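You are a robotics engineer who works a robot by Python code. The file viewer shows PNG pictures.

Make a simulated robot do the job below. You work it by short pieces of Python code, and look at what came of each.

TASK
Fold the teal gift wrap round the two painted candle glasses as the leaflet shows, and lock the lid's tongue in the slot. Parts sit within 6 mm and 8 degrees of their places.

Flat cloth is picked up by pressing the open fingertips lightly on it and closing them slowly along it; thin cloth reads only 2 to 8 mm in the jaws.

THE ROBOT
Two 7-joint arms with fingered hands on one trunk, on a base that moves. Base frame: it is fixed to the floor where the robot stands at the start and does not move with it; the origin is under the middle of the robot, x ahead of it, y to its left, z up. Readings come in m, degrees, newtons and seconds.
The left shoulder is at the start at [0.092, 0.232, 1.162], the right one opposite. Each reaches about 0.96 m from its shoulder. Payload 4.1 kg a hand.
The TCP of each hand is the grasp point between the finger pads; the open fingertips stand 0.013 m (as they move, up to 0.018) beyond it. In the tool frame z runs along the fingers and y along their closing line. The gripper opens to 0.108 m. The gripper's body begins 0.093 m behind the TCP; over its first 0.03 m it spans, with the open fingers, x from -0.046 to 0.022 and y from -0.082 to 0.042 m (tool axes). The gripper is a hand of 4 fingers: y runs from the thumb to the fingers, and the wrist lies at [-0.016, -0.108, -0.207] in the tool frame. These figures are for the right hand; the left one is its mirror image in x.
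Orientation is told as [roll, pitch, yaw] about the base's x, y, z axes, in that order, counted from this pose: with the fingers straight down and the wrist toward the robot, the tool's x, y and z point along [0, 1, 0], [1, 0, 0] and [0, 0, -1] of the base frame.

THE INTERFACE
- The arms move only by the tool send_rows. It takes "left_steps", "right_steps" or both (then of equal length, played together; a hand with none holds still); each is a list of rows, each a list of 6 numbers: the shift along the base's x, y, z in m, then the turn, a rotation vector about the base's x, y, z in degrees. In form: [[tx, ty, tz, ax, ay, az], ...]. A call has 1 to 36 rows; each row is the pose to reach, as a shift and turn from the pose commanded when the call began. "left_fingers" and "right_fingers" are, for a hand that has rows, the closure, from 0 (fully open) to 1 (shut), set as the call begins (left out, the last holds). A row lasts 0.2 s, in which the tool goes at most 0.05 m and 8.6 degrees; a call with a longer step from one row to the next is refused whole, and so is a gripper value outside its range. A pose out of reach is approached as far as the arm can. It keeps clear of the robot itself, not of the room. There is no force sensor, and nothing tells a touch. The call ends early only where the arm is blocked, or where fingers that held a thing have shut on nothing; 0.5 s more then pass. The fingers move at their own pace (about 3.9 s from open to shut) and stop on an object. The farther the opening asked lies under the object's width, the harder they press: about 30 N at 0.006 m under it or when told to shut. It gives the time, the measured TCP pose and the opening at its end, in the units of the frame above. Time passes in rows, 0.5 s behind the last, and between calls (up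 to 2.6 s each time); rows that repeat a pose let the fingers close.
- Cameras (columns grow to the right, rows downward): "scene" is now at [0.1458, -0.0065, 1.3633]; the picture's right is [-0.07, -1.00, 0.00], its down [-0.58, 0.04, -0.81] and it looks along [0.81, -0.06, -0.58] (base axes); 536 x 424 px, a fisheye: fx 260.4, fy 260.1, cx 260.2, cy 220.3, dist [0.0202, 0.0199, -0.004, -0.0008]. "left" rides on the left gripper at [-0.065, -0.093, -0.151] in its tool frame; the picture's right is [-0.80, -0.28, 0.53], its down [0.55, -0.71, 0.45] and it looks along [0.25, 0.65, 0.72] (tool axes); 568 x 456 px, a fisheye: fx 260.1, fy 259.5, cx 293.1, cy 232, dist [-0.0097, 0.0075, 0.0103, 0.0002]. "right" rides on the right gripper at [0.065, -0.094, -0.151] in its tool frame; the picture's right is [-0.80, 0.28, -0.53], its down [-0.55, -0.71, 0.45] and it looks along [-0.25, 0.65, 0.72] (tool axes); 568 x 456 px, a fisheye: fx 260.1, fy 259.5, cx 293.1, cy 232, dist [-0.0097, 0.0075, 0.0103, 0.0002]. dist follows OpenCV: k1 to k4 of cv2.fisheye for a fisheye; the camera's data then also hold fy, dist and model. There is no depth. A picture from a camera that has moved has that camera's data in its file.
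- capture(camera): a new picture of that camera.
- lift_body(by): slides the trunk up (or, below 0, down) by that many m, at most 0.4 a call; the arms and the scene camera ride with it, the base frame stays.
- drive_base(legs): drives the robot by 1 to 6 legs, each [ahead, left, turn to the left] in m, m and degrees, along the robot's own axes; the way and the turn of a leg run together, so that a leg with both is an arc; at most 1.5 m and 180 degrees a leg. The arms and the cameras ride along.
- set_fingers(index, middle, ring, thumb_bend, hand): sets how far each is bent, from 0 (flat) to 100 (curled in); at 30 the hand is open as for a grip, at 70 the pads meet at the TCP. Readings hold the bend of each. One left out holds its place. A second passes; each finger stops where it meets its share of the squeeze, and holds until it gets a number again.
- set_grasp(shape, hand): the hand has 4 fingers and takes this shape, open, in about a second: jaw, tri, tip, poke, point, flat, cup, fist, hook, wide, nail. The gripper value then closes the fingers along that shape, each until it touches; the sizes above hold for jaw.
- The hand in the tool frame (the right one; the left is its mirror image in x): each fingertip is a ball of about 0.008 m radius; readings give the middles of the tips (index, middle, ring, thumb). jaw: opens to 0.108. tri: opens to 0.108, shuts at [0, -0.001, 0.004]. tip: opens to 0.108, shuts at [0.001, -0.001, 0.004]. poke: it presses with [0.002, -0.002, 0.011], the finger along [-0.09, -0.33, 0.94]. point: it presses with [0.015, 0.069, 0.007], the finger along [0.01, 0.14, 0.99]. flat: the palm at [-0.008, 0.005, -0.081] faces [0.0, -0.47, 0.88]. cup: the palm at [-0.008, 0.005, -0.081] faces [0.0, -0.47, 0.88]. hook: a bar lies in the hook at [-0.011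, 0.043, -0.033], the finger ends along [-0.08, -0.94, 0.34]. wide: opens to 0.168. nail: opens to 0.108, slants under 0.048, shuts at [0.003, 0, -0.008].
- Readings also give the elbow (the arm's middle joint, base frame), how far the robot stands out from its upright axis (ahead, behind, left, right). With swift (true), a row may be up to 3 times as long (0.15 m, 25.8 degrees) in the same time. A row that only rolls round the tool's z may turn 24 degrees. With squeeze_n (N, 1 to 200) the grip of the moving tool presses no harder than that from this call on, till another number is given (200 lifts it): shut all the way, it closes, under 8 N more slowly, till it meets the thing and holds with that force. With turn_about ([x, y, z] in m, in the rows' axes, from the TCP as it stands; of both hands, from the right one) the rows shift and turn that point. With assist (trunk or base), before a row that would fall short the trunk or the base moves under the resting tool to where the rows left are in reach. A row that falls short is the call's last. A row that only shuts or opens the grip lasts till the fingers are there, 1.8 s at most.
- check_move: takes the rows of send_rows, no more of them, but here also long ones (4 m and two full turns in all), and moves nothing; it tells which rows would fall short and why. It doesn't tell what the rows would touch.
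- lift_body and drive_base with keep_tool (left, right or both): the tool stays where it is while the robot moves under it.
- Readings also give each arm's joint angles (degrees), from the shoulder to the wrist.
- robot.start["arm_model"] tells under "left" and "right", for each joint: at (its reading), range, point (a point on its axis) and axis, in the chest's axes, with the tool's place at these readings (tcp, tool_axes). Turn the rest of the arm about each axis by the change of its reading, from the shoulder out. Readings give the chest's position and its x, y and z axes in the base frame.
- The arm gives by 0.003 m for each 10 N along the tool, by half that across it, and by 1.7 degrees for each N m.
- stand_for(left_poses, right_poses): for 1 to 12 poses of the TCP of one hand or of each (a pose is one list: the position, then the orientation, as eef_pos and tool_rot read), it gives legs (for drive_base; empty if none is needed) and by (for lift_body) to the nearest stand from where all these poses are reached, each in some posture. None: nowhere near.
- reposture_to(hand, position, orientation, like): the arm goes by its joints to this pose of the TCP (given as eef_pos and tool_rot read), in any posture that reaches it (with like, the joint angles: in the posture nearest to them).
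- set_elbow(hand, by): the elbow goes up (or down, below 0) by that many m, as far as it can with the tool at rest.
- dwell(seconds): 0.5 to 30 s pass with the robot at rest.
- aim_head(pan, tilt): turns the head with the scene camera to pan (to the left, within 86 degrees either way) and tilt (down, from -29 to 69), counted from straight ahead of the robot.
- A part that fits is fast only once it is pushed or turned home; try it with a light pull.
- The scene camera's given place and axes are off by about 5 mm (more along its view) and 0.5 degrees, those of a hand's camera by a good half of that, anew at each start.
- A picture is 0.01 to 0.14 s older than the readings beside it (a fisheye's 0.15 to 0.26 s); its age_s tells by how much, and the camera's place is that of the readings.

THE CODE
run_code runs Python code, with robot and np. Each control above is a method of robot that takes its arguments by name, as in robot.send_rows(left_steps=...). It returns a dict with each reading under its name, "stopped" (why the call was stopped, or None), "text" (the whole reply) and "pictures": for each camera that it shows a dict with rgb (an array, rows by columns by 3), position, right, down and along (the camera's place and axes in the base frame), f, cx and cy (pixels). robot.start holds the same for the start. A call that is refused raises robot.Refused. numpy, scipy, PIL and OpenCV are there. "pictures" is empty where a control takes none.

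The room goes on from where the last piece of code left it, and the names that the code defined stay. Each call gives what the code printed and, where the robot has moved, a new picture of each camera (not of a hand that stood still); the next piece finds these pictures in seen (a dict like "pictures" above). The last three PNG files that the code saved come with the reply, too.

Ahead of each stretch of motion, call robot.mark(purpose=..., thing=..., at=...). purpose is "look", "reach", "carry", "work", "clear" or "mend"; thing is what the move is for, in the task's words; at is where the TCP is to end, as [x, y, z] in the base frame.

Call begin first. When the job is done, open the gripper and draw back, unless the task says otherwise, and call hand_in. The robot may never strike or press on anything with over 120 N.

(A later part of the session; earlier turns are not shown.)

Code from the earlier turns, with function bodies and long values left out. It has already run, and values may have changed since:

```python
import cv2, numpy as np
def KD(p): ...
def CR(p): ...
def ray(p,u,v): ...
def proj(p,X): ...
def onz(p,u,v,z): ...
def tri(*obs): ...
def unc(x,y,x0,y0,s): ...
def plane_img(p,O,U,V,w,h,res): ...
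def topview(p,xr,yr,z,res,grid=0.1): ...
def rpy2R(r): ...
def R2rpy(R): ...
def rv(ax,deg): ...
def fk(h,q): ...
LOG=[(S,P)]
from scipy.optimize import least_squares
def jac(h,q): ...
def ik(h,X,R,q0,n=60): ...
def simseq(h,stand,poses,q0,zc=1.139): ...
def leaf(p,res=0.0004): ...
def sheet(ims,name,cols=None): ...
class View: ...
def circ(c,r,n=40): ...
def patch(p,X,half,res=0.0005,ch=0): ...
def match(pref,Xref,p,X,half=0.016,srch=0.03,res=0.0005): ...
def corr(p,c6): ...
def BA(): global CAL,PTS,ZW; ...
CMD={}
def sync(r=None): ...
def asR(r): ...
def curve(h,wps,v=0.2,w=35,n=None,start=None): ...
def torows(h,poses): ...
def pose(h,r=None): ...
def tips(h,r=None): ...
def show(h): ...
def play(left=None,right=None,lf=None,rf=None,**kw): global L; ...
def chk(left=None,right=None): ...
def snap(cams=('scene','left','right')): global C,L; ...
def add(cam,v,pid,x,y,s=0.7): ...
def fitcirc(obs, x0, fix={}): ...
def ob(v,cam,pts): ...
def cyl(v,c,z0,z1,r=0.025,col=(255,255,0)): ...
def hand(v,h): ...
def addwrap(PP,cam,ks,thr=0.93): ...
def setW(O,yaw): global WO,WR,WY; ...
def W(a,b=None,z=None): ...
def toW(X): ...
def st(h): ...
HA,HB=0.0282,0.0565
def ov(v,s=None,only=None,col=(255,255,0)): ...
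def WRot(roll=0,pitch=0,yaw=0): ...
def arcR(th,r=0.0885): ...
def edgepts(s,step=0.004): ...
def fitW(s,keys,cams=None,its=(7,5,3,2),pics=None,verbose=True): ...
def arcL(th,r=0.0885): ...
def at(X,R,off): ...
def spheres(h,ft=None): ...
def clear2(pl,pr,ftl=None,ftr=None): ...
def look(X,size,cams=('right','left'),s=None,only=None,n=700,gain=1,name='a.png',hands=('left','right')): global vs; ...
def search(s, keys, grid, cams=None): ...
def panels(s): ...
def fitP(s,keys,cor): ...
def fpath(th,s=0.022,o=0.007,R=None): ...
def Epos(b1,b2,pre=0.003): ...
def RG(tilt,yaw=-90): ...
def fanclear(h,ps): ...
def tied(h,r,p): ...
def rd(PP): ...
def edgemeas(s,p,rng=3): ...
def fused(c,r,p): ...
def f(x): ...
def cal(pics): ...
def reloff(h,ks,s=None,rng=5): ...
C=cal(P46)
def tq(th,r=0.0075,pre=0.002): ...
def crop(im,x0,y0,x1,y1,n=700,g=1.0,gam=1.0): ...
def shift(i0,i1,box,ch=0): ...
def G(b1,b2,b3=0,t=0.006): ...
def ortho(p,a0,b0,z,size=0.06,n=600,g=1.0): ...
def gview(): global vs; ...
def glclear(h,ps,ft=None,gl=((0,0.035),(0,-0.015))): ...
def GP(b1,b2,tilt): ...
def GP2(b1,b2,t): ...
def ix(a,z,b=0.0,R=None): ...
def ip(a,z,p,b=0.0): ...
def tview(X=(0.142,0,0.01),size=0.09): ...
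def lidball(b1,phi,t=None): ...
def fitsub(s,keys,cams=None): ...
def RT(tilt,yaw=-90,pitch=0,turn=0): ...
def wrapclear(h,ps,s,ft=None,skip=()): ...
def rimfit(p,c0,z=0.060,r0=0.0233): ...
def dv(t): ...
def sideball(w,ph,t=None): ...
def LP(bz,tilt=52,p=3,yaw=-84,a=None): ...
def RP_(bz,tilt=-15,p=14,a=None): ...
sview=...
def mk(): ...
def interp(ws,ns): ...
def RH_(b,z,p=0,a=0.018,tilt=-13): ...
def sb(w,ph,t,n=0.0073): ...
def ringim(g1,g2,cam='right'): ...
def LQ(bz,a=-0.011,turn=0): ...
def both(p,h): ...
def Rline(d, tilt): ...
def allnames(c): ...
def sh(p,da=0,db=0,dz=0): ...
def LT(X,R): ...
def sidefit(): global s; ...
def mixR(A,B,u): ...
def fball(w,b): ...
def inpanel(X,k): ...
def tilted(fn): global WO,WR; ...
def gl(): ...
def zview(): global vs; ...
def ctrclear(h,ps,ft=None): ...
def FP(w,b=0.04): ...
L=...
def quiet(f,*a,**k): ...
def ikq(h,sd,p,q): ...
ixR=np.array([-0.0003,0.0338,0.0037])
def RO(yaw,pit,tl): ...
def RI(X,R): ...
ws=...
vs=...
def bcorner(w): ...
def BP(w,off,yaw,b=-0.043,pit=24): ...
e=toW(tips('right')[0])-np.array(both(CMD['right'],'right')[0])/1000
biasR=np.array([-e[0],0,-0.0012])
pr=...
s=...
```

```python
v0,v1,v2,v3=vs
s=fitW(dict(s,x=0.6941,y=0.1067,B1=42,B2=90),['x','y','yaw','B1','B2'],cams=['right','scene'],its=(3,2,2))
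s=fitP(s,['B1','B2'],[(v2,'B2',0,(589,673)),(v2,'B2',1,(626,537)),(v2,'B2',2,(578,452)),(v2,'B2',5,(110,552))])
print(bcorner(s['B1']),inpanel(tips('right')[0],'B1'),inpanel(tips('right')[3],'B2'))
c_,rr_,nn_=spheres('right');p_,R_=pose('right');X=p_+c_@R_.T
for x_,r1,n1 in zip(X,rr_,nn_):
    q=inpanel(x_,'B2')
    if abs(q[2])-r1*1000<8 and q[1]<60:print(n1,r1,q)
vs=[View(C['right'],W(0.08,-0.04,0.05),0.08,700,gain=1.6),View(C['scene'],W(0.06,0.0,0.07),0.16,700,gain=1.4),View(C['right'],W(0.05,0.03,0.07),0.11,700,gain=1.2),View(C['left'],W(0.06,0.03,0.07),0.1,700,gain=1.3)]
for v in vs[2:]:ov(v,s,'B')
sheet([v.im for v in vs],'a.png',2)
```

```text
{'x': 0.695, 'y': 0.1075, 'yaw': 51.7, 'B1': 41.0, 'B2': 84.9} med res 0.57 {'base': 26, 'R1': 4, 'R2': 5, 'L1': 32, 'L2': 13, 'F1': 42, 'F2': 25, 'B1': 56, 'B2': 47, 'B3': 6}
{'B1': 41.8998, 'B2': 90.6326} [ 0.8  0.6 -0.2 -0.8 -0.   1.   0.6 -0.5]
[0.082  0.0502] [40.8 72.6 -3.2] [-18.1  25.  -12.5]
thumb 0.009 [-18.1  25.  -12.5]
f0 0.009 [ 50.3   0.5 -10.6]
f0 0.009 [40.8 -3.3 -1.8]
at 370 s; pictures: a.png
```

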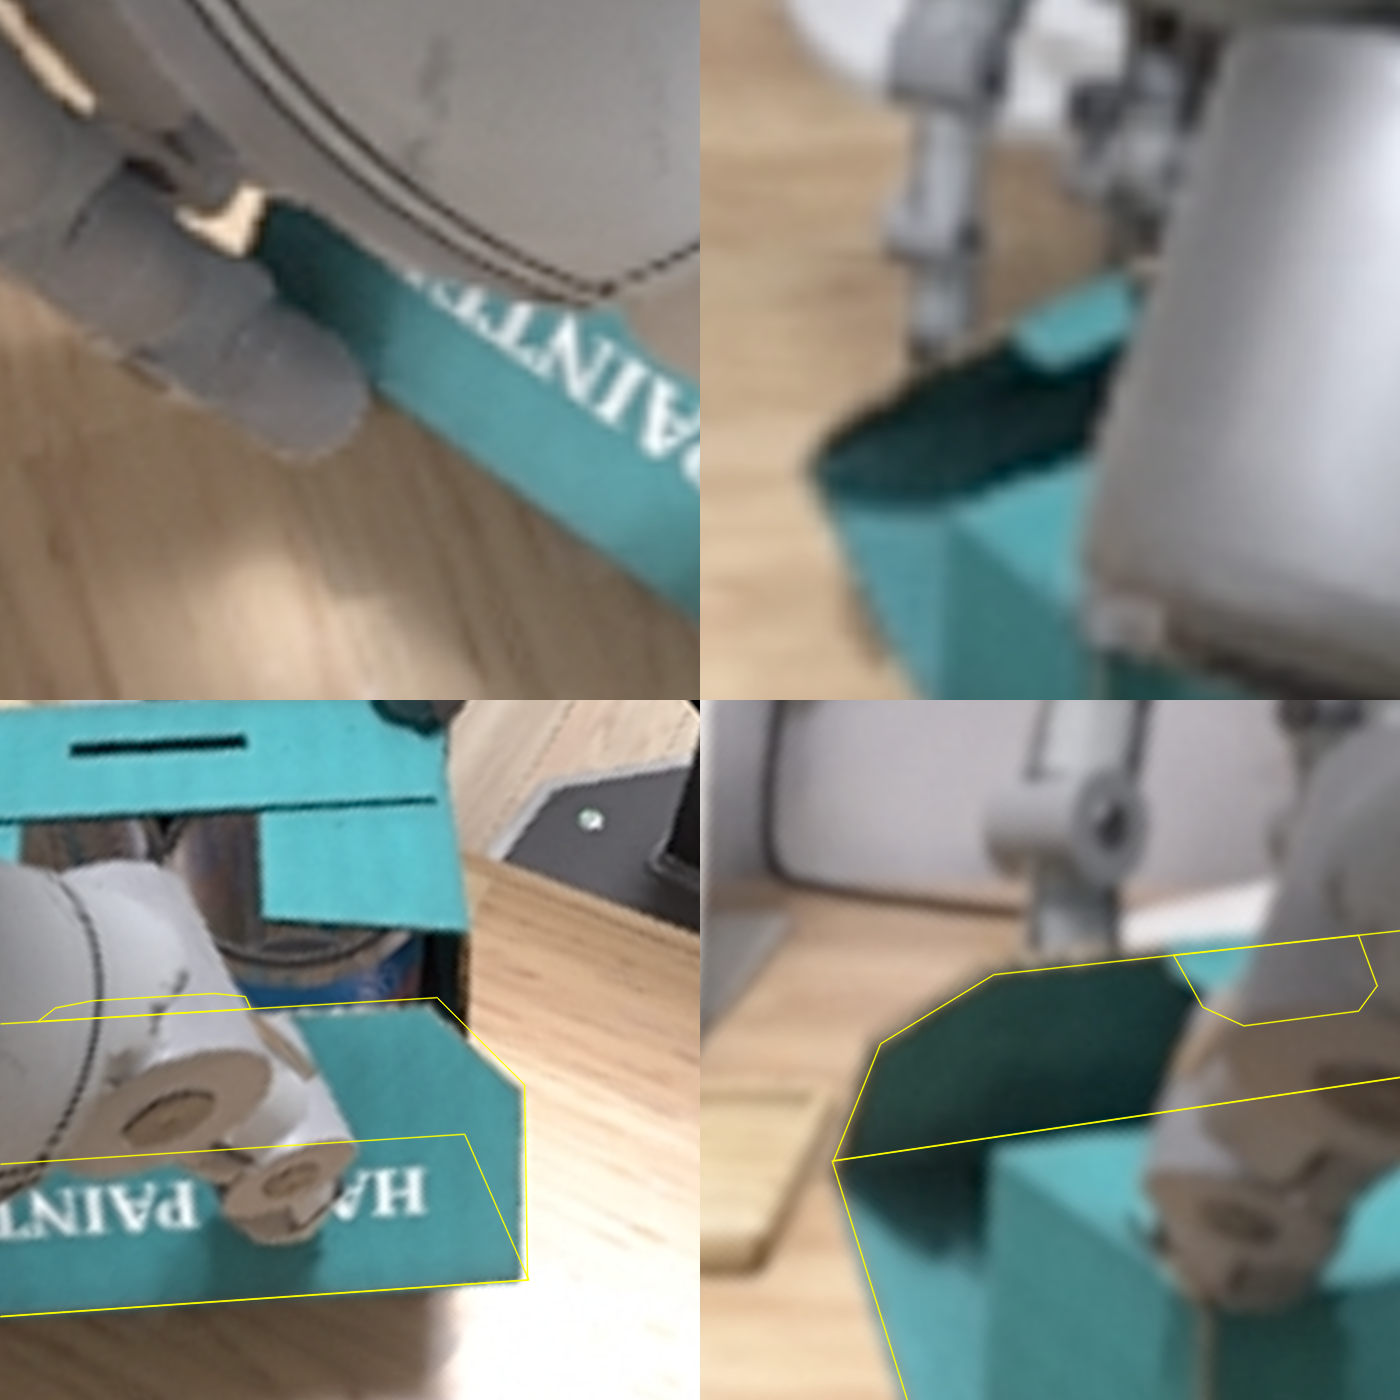

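```python
pr=interp([CMD['right'],BP(55,[0.004,-0.0045],-78),BP(67,[0.0042,-0.0075],-70)],[4,4])
clear2([CMD['left']],pr)
if chk(right=pr):
    robot.mark(purpose='work',thing="gift wrap's back wall",at=pr[-1][0].tolist())
    play(None,pr);snap();st('left');st('right');print(L['right_width'])
    s=fitW(dict(s,B1=67,B2=85),['x','y','yaw','B1'],cams=['right','scene'],its=(4,3,2))
    def tview2():
        global vs
        vs=[View(C['scene'],W(0.015,0.01,0.06),0.16,700,gain=1.3),View(C['left'],W(0.01,0.02,0.07),0.13,700,gain=1.3),View(C['right'],W(0.01,0.0,0.07),0.15,700,gain=1.1),View(C['left'],W(-0.01,0,0.077),0.05,700,gain=1.2)]
        sheet([v.im for v in vs],'b.png',2)
        for v in vs:ov(v,s,None)
        sheet([v.im for v in vs],'a.png',2)
    tview2()
```

```text
hand-hand clearance (0.058, 7, 'thumb', 'thumb')
right t 372.5 [0.7372 0.1372 0.9862] [-5.9, 24.0, -18.4] err mm [-1.4 -1.6  1.2] w 0.0527 bend [50.0, 93.0, 95.0, 51.0] q [106.3, 31.3, -101.7, 58.6, -74.1, 81.6, -105.0] elbow v,z -0.34 1.28 stopped None
left TCP w [-38.3  27.4  70.1] tips w [[-41.3, 4.7, 59.4], [-74.4, 27.0, 108.0], [-71.2, 22.8, 127.3], [-27.7, 49.5, 78.2]] tool [[0.0005, 0.025, 0.0038], [0.0095, -0.0039, -0.0513], [0.0273, -0.0078, -0.0598], [0.0018, -0.0255, 0.0039]]
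right TCP w [ 50.6 -15.   78.2] tips w [[60.6, -42.6, 59.4], [53.1, -32.5, 126.6], [37.9, -40.2, 137.4], [36.9, 13.5, 89.8]] tool [[0.0006, 0.0345, 0.0052], [-0.0089, -0.0039, -0.0506], [-0.0268, -0.0064, -0.0595], [-0.0031, -0.0335, 0.0025]]
0.0527
{'x': 0.6933, 'y': 0.106, 'yaw': 50.0, 'B1': 63.5} med res 0.47 {'base': 27, 'L1': 32, 'L2': 11, 'F1': 37, 'F2': 16, 'B1': 52, 'B2': 43}
at 373 s; pictures: scene, right, b.png, a.png
```

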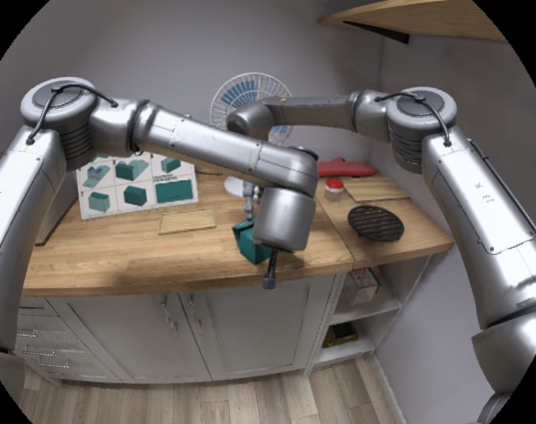

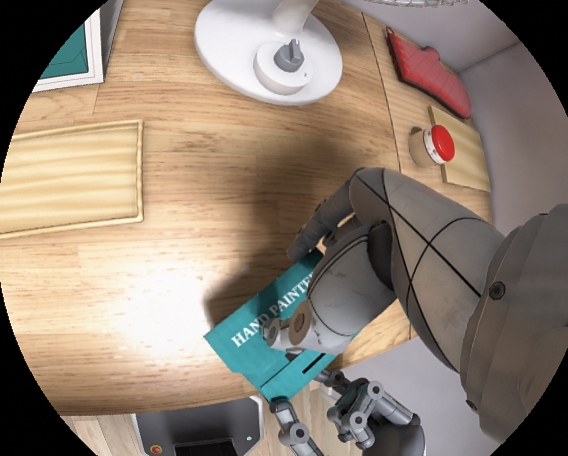

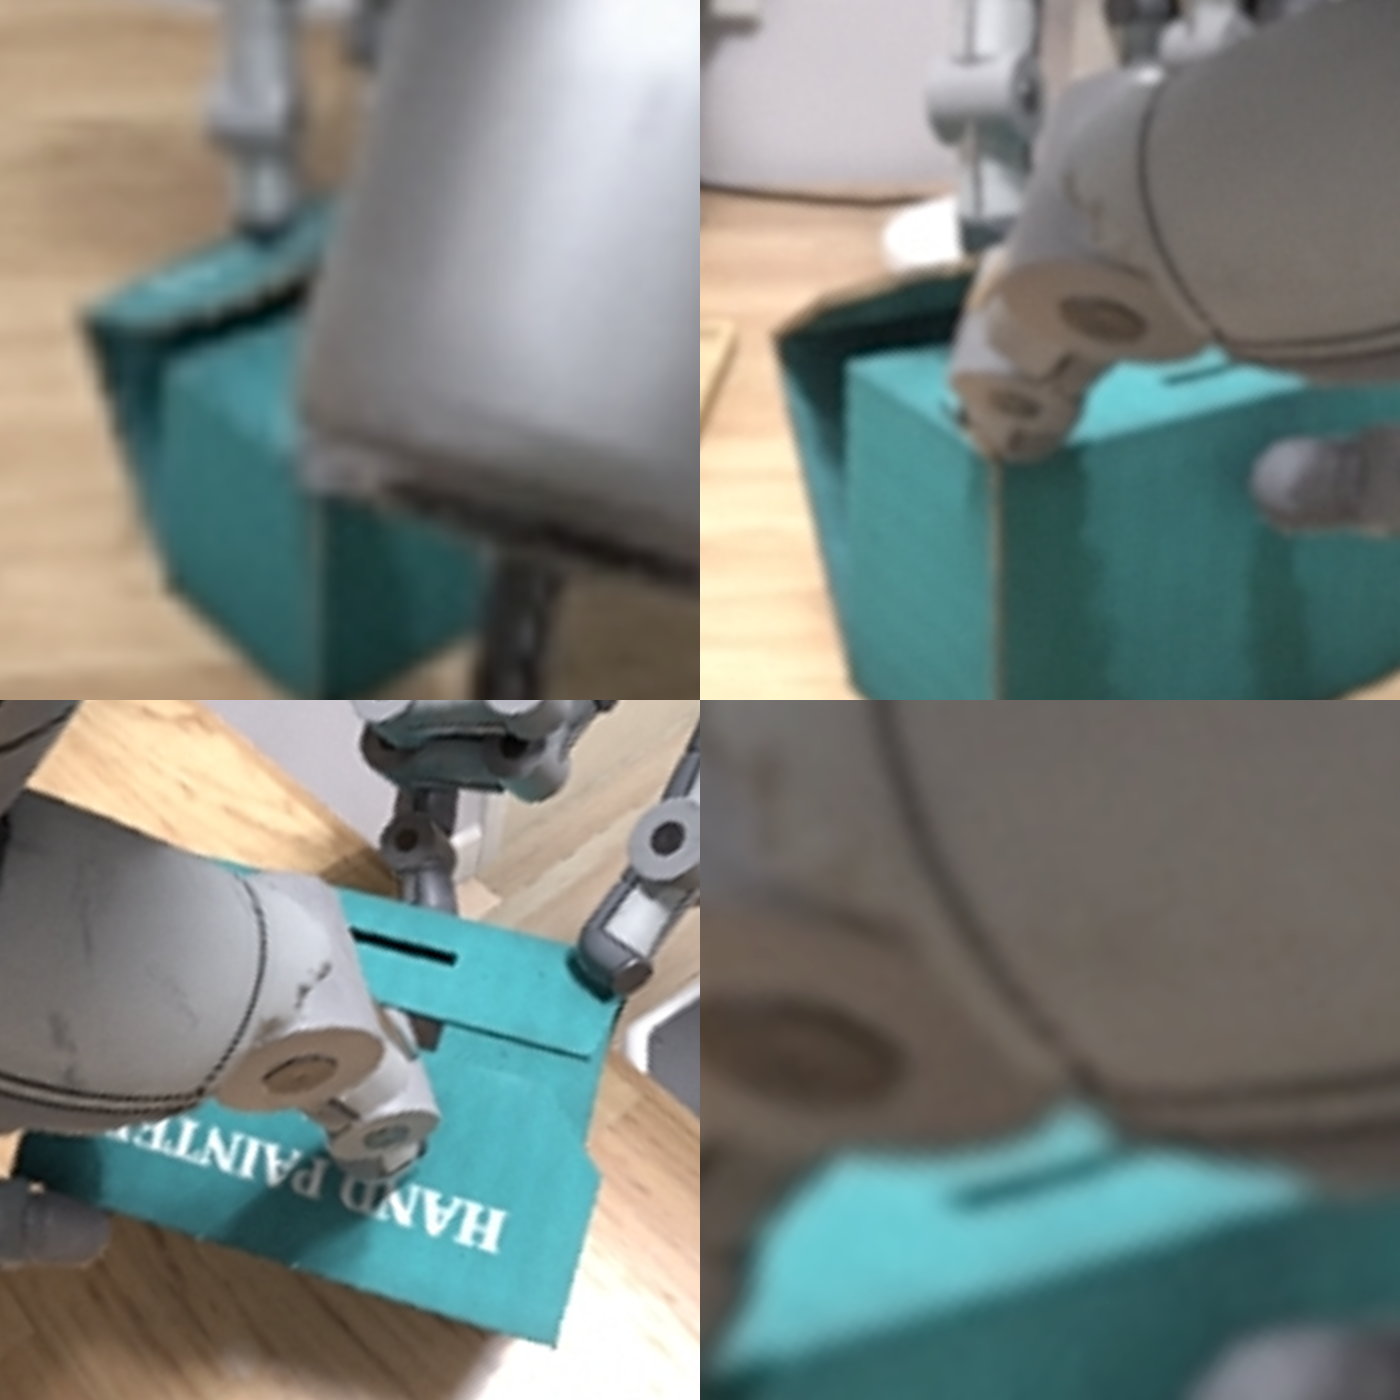

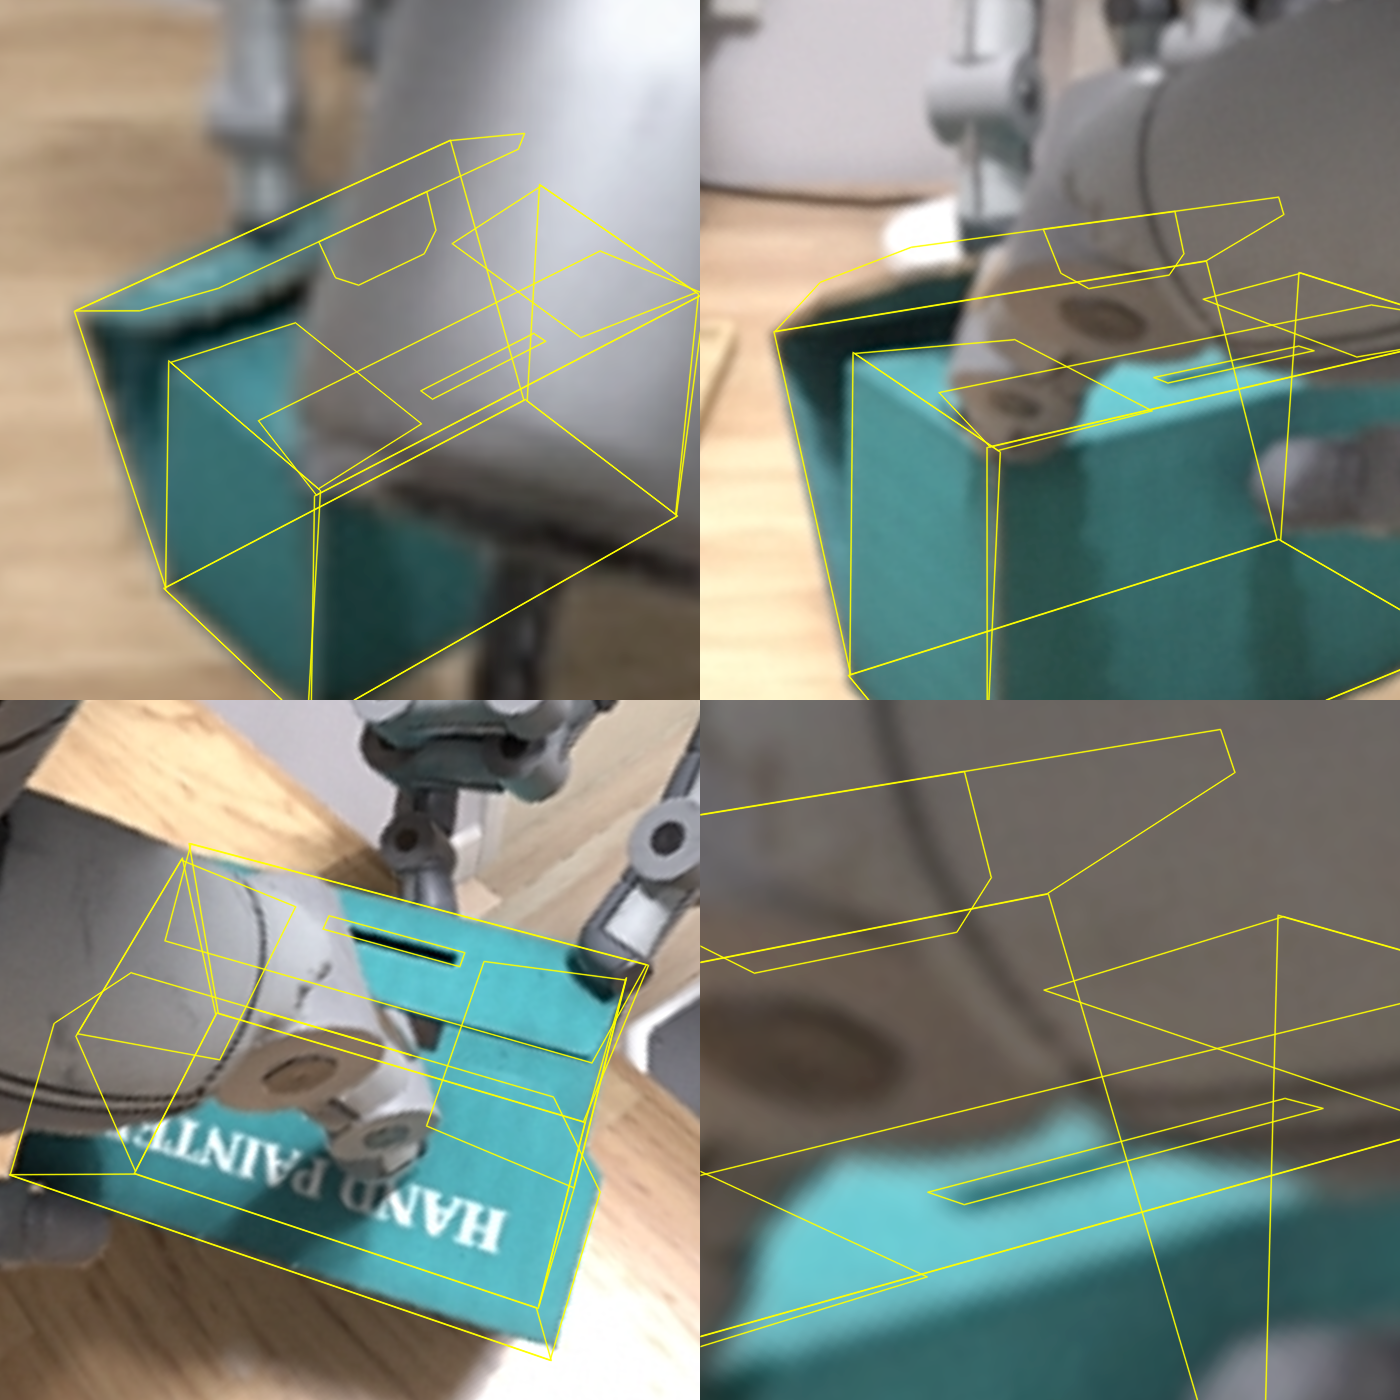

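```python
v0,v1,v2,v3=vs
def fitO(s,keys,cor):
    # like fitP, with a small free picture offset for each view
    V=list({id(c[0]):c[0] for c in cor}.values());sc=np.array([0.001 if k in 'xyz' else 1. for k in keys]);x0=np.r_[np.array([s[k] for k in keys],float)/sc,np.zeros(2*len(V))];m=len(keys)
    def f(x):
        pn=panels(dict(s,**dict(zip(keys,x[:m]*sc))))
        return np.concatenate([(v.px(pn[k][list(np.atleast_1d(i))].mean(0))-xy)*v.res*1000+x[m+2*V.index(v):m+2*V.index(v)+2] for v,k,i,xy in cor]+[(x-x0)[:m]*0.03,x[m:]*0.25])
    r=least_squares(f,x0,loss='soft_l1');s=dict(s,**dict(zip(keys,map(float,r.x[:m]*sc))));print({k:round(s[k],4) for k in keys},'offs',np.round(r.x[m:],1),np.round(r.fun[:2*len(cor)],1));return s
s=fitO(s,['yaw','B1','B2','L1','F1','F2'],[(v0,'B2',0,(80,316)),(v0,'L1',2,(167,372)),(v0,'L1',3,(165,588)),(v1,'B2',0,(76,339)),(v1,'B2',1,(131,295)),(v1,'B2',2,(225,266)),(v1,'L1',2,(148,363)),(v1,'F1',2,(296,457)),(v1,'slot',(2,3),(464,381)),(v1,'F2',2,(243,407)),
 (v2,'B2',0,(555,648)),(v2,'B2',1,(601,476)),(v2,'B2',5,(15,470)),(v2,'F2',2,(589,358)),(v2,'slot',(2,3),(458,260))])
setW([s['x'],s['y'],0.908],s['yaw']);pn=panels(s);print('flap',toW(pn['F2'][[0,1]]).round(4),'slot',toW(pn['slot'][[0,1]]).round(4))
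for w in(s['B1'],72,74,76,78,80,85,90):print(round(w),toW(panels(dict(s,B1=w))['B3'][2]).round(4))
print(inpanel(tips('right')[0],'B1'),inpanel(tips('right')[3],'B2'))
vs=[View(C['scene'],W(0.03,0.025,0.075),0.08,700,gain=1.5),View(C['left'],W(0.035,0.03,0.08),0.07,700,gain=1.5)];sheet([v.im for v in vs],'a.png',2)
```

```text
{'yaw': 50.8633, 'B1': 65.2039, 'B2': 86.4882, 'L1': 92.4224, 'F1': 88.1835, 'F2': 96.2745} offs [ 0.4  0.3  0.6  1.3 -0.6  0.1] [-0.1 -0.  -0.4 -1.3  0.5  1.3  0.3 -0.2 -0.5  0.4 -0.5 -0.   0.  -0.3 -0.1 -0.3  0.3  1.3  0.2 -0.6  0.2 -0.5  0.4  0.2 -0.6 -0.  -0.   0.6  0.  -0.3]
flap [[-0.0304 -0.0555  0.073 ]
 [-0.0022 -0.0495  0.0708]] slot [[-0.0207 -0.0163  0.0722]
 [-0.0168 -0.0163  0.0719]]
65 [0.0111 0.0095 0.0779]
72 [0.0024 0.0095 0.0754]
74 [-0.0001  0.0095  0.0744]
76 [-0.0026  0.0095  0.0734]
78 [-0.005   0.0095  0.0723]
80 [-0.0074  0.0095  0.0711]
85 [-0.0132  0.0095  0.0677]
90 [-0.0187  0.0095  0.0639]
[41.8 65.5 -7.4] [-13.9  28.5 -10.3]
at 373 s; pictures: a.png
```

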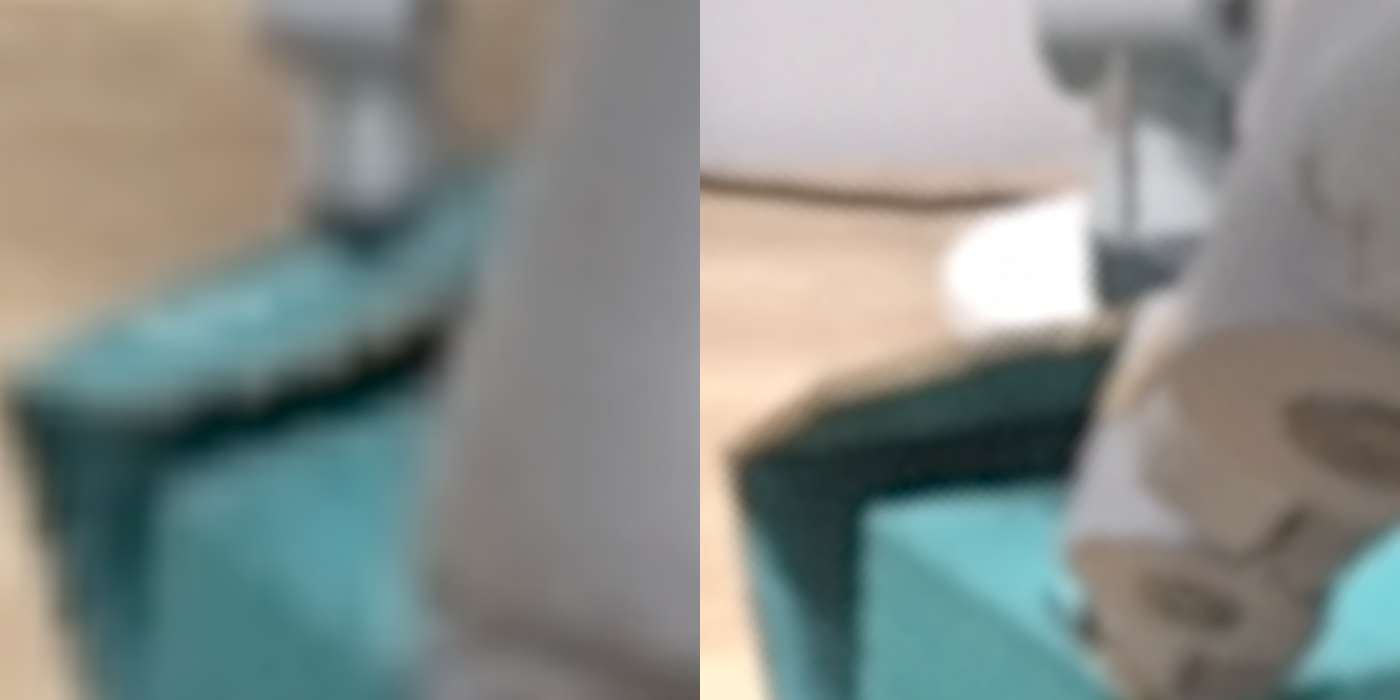

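```python
e=toW(tips('right')[0])-np.array(both(CMD['right'],'right')[0])/1000;print(e);biasR=np.array([0.001,0,-0.0003])
def BQ(w,yaw,ss=0.0655,b=-0.0425,pit=24): c=np.array([HA,0.003])+ss*dv(w)+0.0074*dv(w-90);return RI(np.array([c[0],b,c[1]])+biasR,RO(yaw,pit,-6))
pr=interp([CMD['right'],BQ(73,-66),BQ(81,-61)],[4,4]);print(both(pr[-1],'right'))
clear2([CMD['left']],pr)
if chk(right=pr):
    robot.mark(purpose='work',thing="gift wrap's back wall and lid",at=pr[-1][0].tolist())
    play(None,pr);snap();st('left');st('right');print(L['right_width'])
    s=fitW(dict(s,B1=81),['x','y','yaw','B1'],cams=['right','scene'],its=(4,3,2))
    tview2()
```

```text
[-0.0015  0.0004 -0.0005]
[[46.8, -42.5, 66.2], [14.6, 9.5, 94.3]]
hand-hand clearance (0.043, 7, 'thumb', 'thumb')
right t 374.6 [0.7274 0.1212 0.993 ] [-5.9, 24.0, -10.1] err mm [ 0.4 -0.1  1.7] w 0.052 bend [50.0, 93.0, 95.0, 51.0] q [107.5, 35.1, -102.2, 65.0, -74.4, 79.0, -110.6] elbow v,z -0.36 1.29 stopped None
left TCP w [-37.4  26.5  70.2] tips w [[-40.0, 3.7, 59.5], [-73.6, 25.4, 108.0], [-70.4, 21.2, 127.4], [-28.6, 48.6, 79.1]] tool [[0.0005, 0.025, 0.0038], [0.0095, -0.0039, -0.0513], [0.0273, -0.0078, -0.0598], [0.0017, -0.0252, 0.0024]]
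right TCP w [ 33.3 -16.9  85. ] tips w [[47.6, -42.5, 66.2], [38.5, -33.8, 133.4], [24.7, -43.8, 144.2], [15.1, 9.0, 96.6]] tool [[0.0006, 0.0345, 0.0052], [-0.0089, -0.0039, -0.0506], [-0.0268, -0.0064, -0.0595], [-0.0031, -0.0335, 0.0025]]
0.052
{'x': 0.6954, 'y': 0.1071, 'yaw': 51.9, 'B1': 82.6} med res 0.44 {'base': 55, 'R1': 3, 'L1': 41, 'L2': 6, 'F1': 29, 'F2': 13, 'B1': 64, 'B2': 24}
at 375 s; pictures: scene, right, b.png, a.png
```

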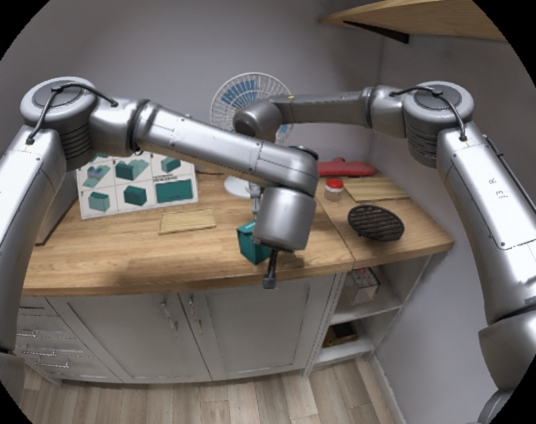

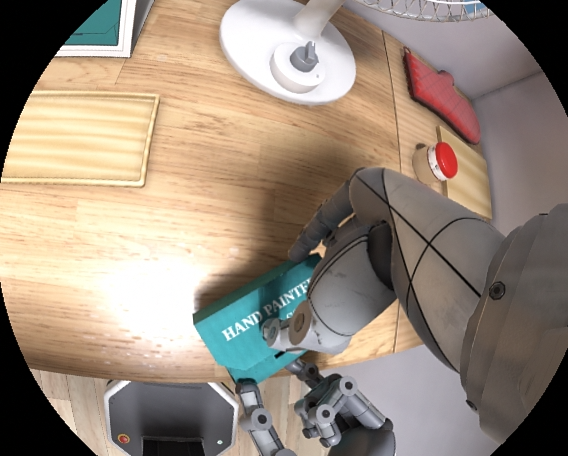

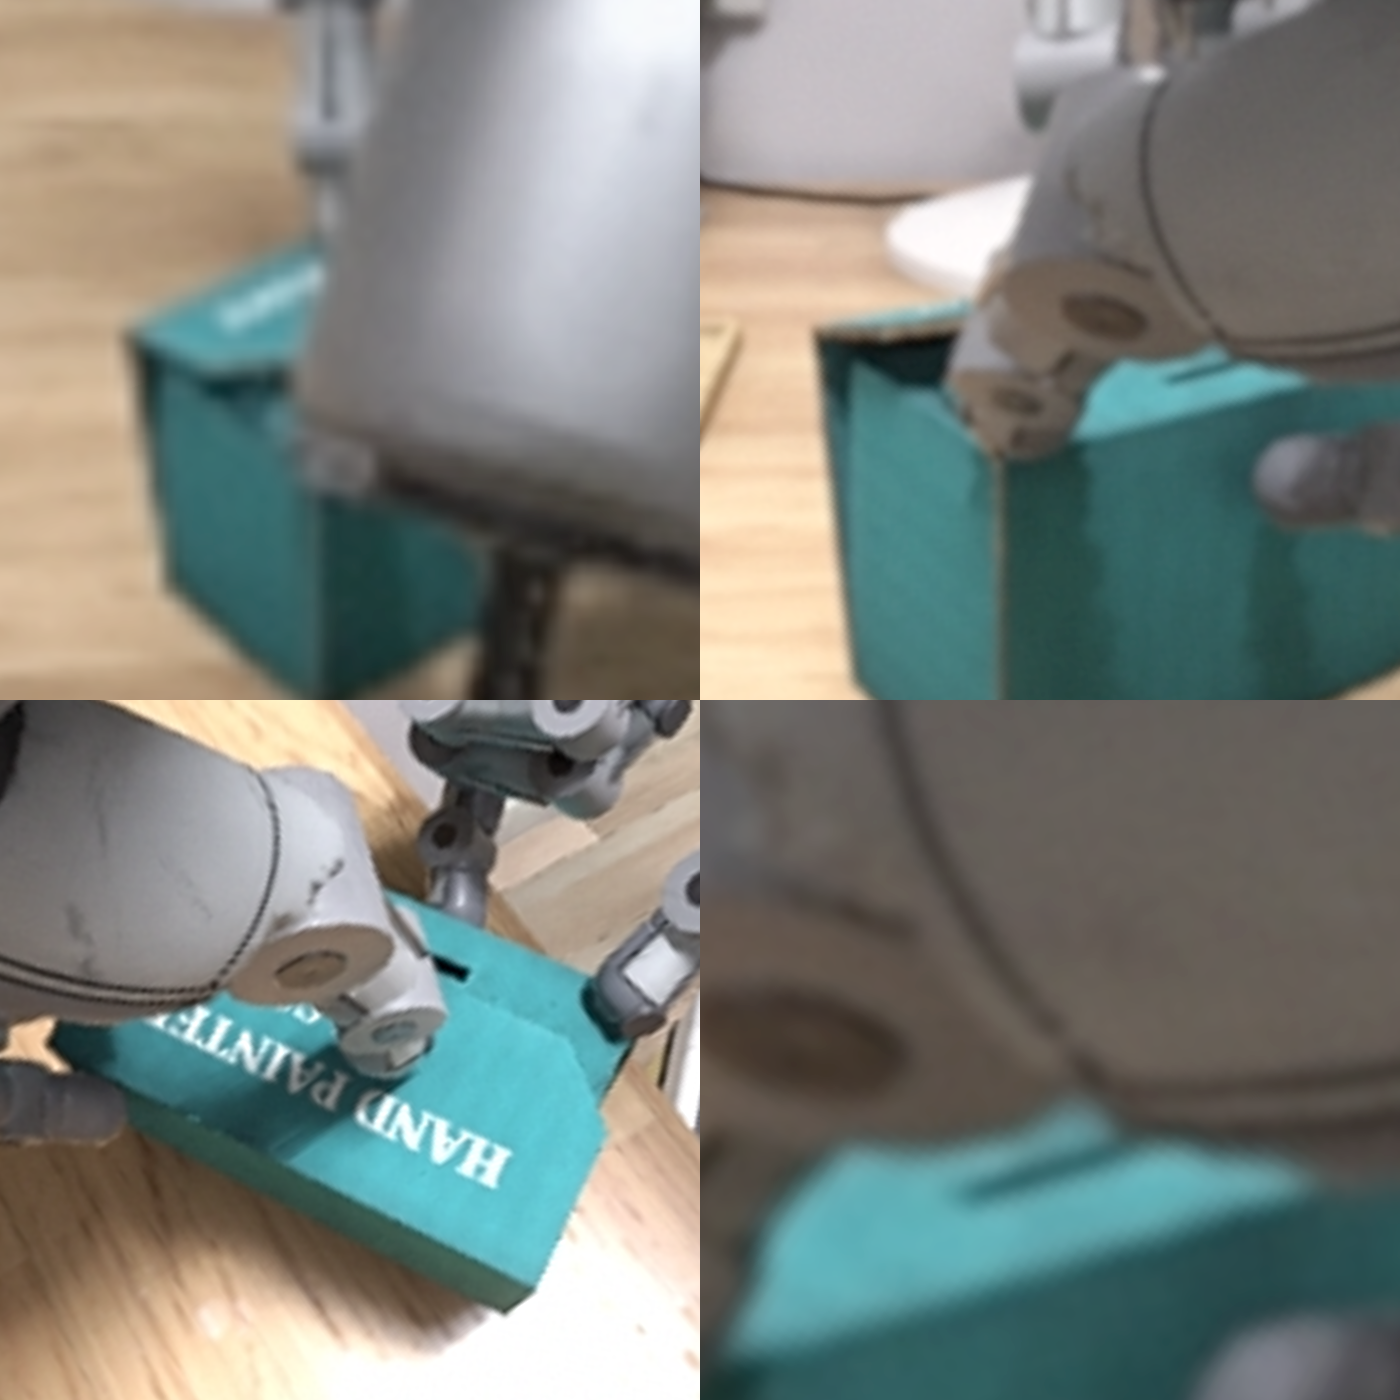

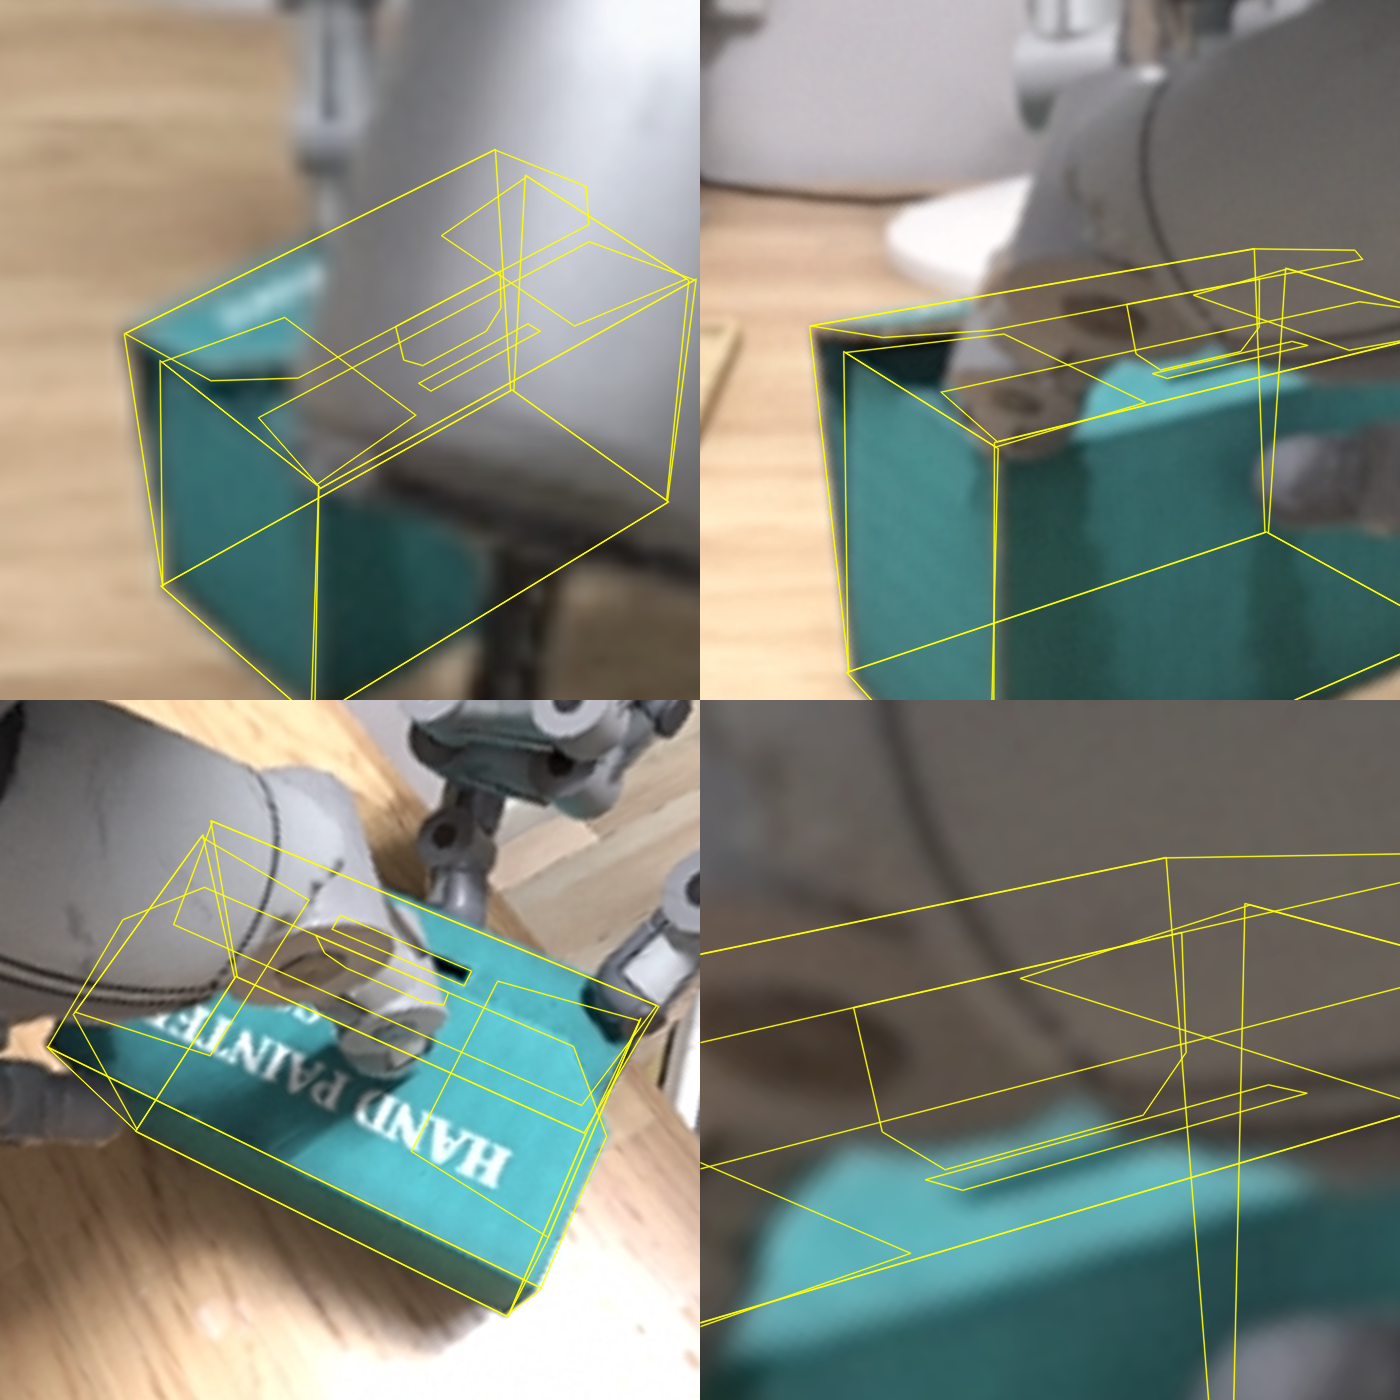

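```python
v0,v1,v2,v3=vs
s=fitO(s,['yaw','B1','B2','L1','F1','F2'],[(v0,'B2',0,(126,330)),(v0,'B2',1,(210,366)),(v0,'L1',3,(165,588)),(v1,'B2',0,(115,331)),(v1,'B2',1,(190,334)),(v1,'L1',2,(151,361)),(v1,'F1',2,(300,455)),(v1,'slot',(2,3),(466,380)),
 (v2,'B2',0,(534,588)),(v2,'B2',1,(605,435)),(v2,'B2',2,(568,340)),(v2,'B2',5,(46,342)),(v2,'B1',0,(507,612)),(v2,'slot',(2,3),(468,274))])
print(toW(panels(s)['B3'][2]),toW(panels(s)['slot'][1]))
def enh(v,lo=60,hi=230):
    g=v.im[...,1].astype(float);return np.repeat(np.clip((g-lo)/(hi-lo)*255,0,255).astype(np.uint8)[...,None],3,-1)
def slotview():
    a=View(cal(LOG[-2][1])['left'],W(-0.012,0.005,0.075),0.05,700);b=View(C['left'],W(-0.012,0.005,0.075),0.05,700);c=View(C['right'],W(-0.012,0.02,0.075),0.07,700)
    sheet([enh(a,110,200),enh(b,110,200),enh(c,120,215),c.im],'a.png',2)
slotview()
```

```text
{'yaw': 51.5592, 'B1': 81.9636, 'B2': 82.9489, 'L1': 92.2708, 'F1': 88.2523, 'F2': 92.0204} offs [ 0.8 -0.1  1.6  1.9 -0.2 -1. ] [ 0.   0.  -0.2  0.5  0.1 -0.6  0.5  0.7 -0.7 -0.3 -0.  -0.  -0.1 -0.6  0.1  0.2  0.4 -0.  -0.  -0.1  1.   0.4 -0.3  0.3 -0.7 -0.  -0.2 -0.3]
[-0.0077  0.0084  0.0728] [-0.0142 -0.0174  0.0729]
at 375 s; pictures: a.png
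```

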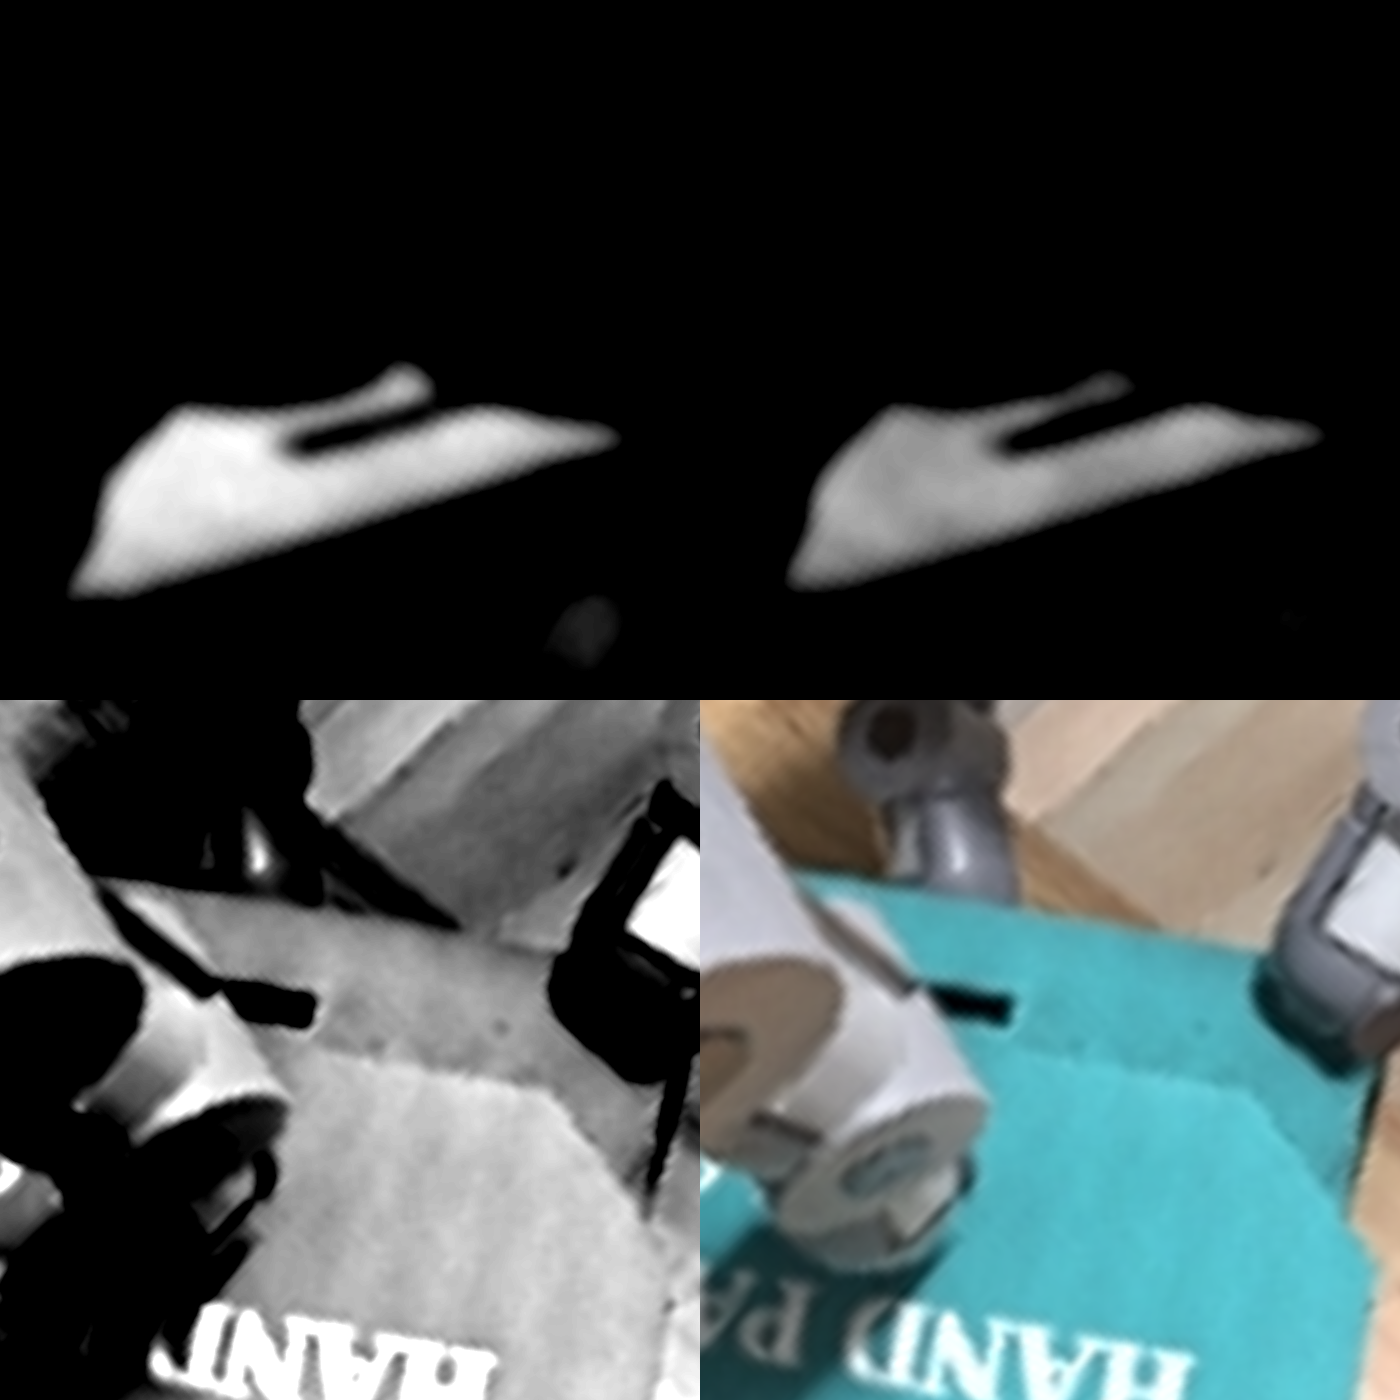

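```python
s.update(x=0.6944,y=0.1066,yaw=51.4);setW([s['x'],s['y'],0.908],s['yaw']);st('right');print(both(CMD['right'],'right'))
biasR=np.array([0.0,0,-0.0003])
pr=interp([CMD['right'],BQ(90.5,-57,0.0635)],[7]);pl=interp([CMD['left'],sh(CMD['left'],0.003,0,0)],[4]);pl+=[pl[-1]]*3;print(both(pr[-1],'right'))
clear2(pl,pr)
if chk(pl,pr):
    robot.mark(purpose='work',thing="lid's tongue",at=pr[-1][0].tolist())
    play(pl,pr);snap();st('left');st('right');print(L['right_width'])
    s=fitW(dict(s,B1=90,B2=78,F1=90),['x','y','yaw','B1'],cams=['right','scene'],its=(4,3,2))
    tview2();slotview()
```

```text
right TCP w [ 32.  -16.7  85. ] tips w [[46.1, -42.5, 66.2], [37.0, -33.6, 133.4], [23.2, -43.5, 144.2], [14.0, 9.4, 96.6]] tool [[0.0006, 0.0345, 0.0052], [-0.0089, -0.0039, -0.0506], [-0.0268, -0.0064, -0.0595], [-0.0031, -0.0335, 0.0025]]
[[45.2, -42.4, 66.2], [13.5, 9.8, 94.3]]
[[35.0, -42.5, 66.3], [-0.7, 7.1, 94.3]]
hand-hand clearance (0.036, 5, 'thumb', 'thumb')
left t 376.4 [0.6493 0.0954 0.9786] [52.3, 20.6, -53.9] err mm [-2.1 -2.6  5.2] w 0.0358 bend [57.0, 96.0, 98.0, 57.0] q [110.5, 29.3, -93.1, 105.5, -122.6, 69.9, -164.3] elbow v,z 0.16 1.31 stopped None
right t 376.4 [0.7198 0.1115 0.9919] [-6.0, 24.0, -5.6] err mm [-0.5  0.5  0.6] w 0.0513 bend [50.0, 93.0, 95.0, 51.0] q [107.5, 37.0, -101.7, 68.1, -75.3, 78.0, -113.6] elbow v,z -0.37 1.30 stopped None
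left TCP w [-36.9  28.3  70.6] tips w [[-39.8, 6.5, 60.4], [-76.8, 27.5, 110.9], [-74.7, 22.7, 130.9], [-27.8, 50.3, 79.4]] tool [[0.0003, 0.0239, 0.0035], [0.0096, -0.0036, -0.0558], [0.0275, -0.0069, -0.0655], [0.0017, -0.0252, 0.0024]]
right TCP w [ 19.7 -16.8  83.9] tips w [[35.7, -41.4, 65.1], [26.1, -33.2, 132.3], [13.1, -44.2, 143.1], [-0.3, 7.8, 95.6]] tool [[0.0006, 0.0345, 0.0052], [-0.0089, -0.0039, -0.0506], [-0.0268, -0.0064, -0.0595], [-0.0031, -0.0335, 0.0025]]
0.0513
{'x': 0.6943, 'y': 0.1078, 'yaw': 52.0, 'B1': 90.1} med res 0.52 {'base': 60, 'R1': 9, 'R2': 1, 'L1': 42, 'L2': 20, 'F1': 29, 'F2': 8, 'B1': 57, 'B2': 20}
at 376 s; pictures: scene, right, b.png, a.png
```

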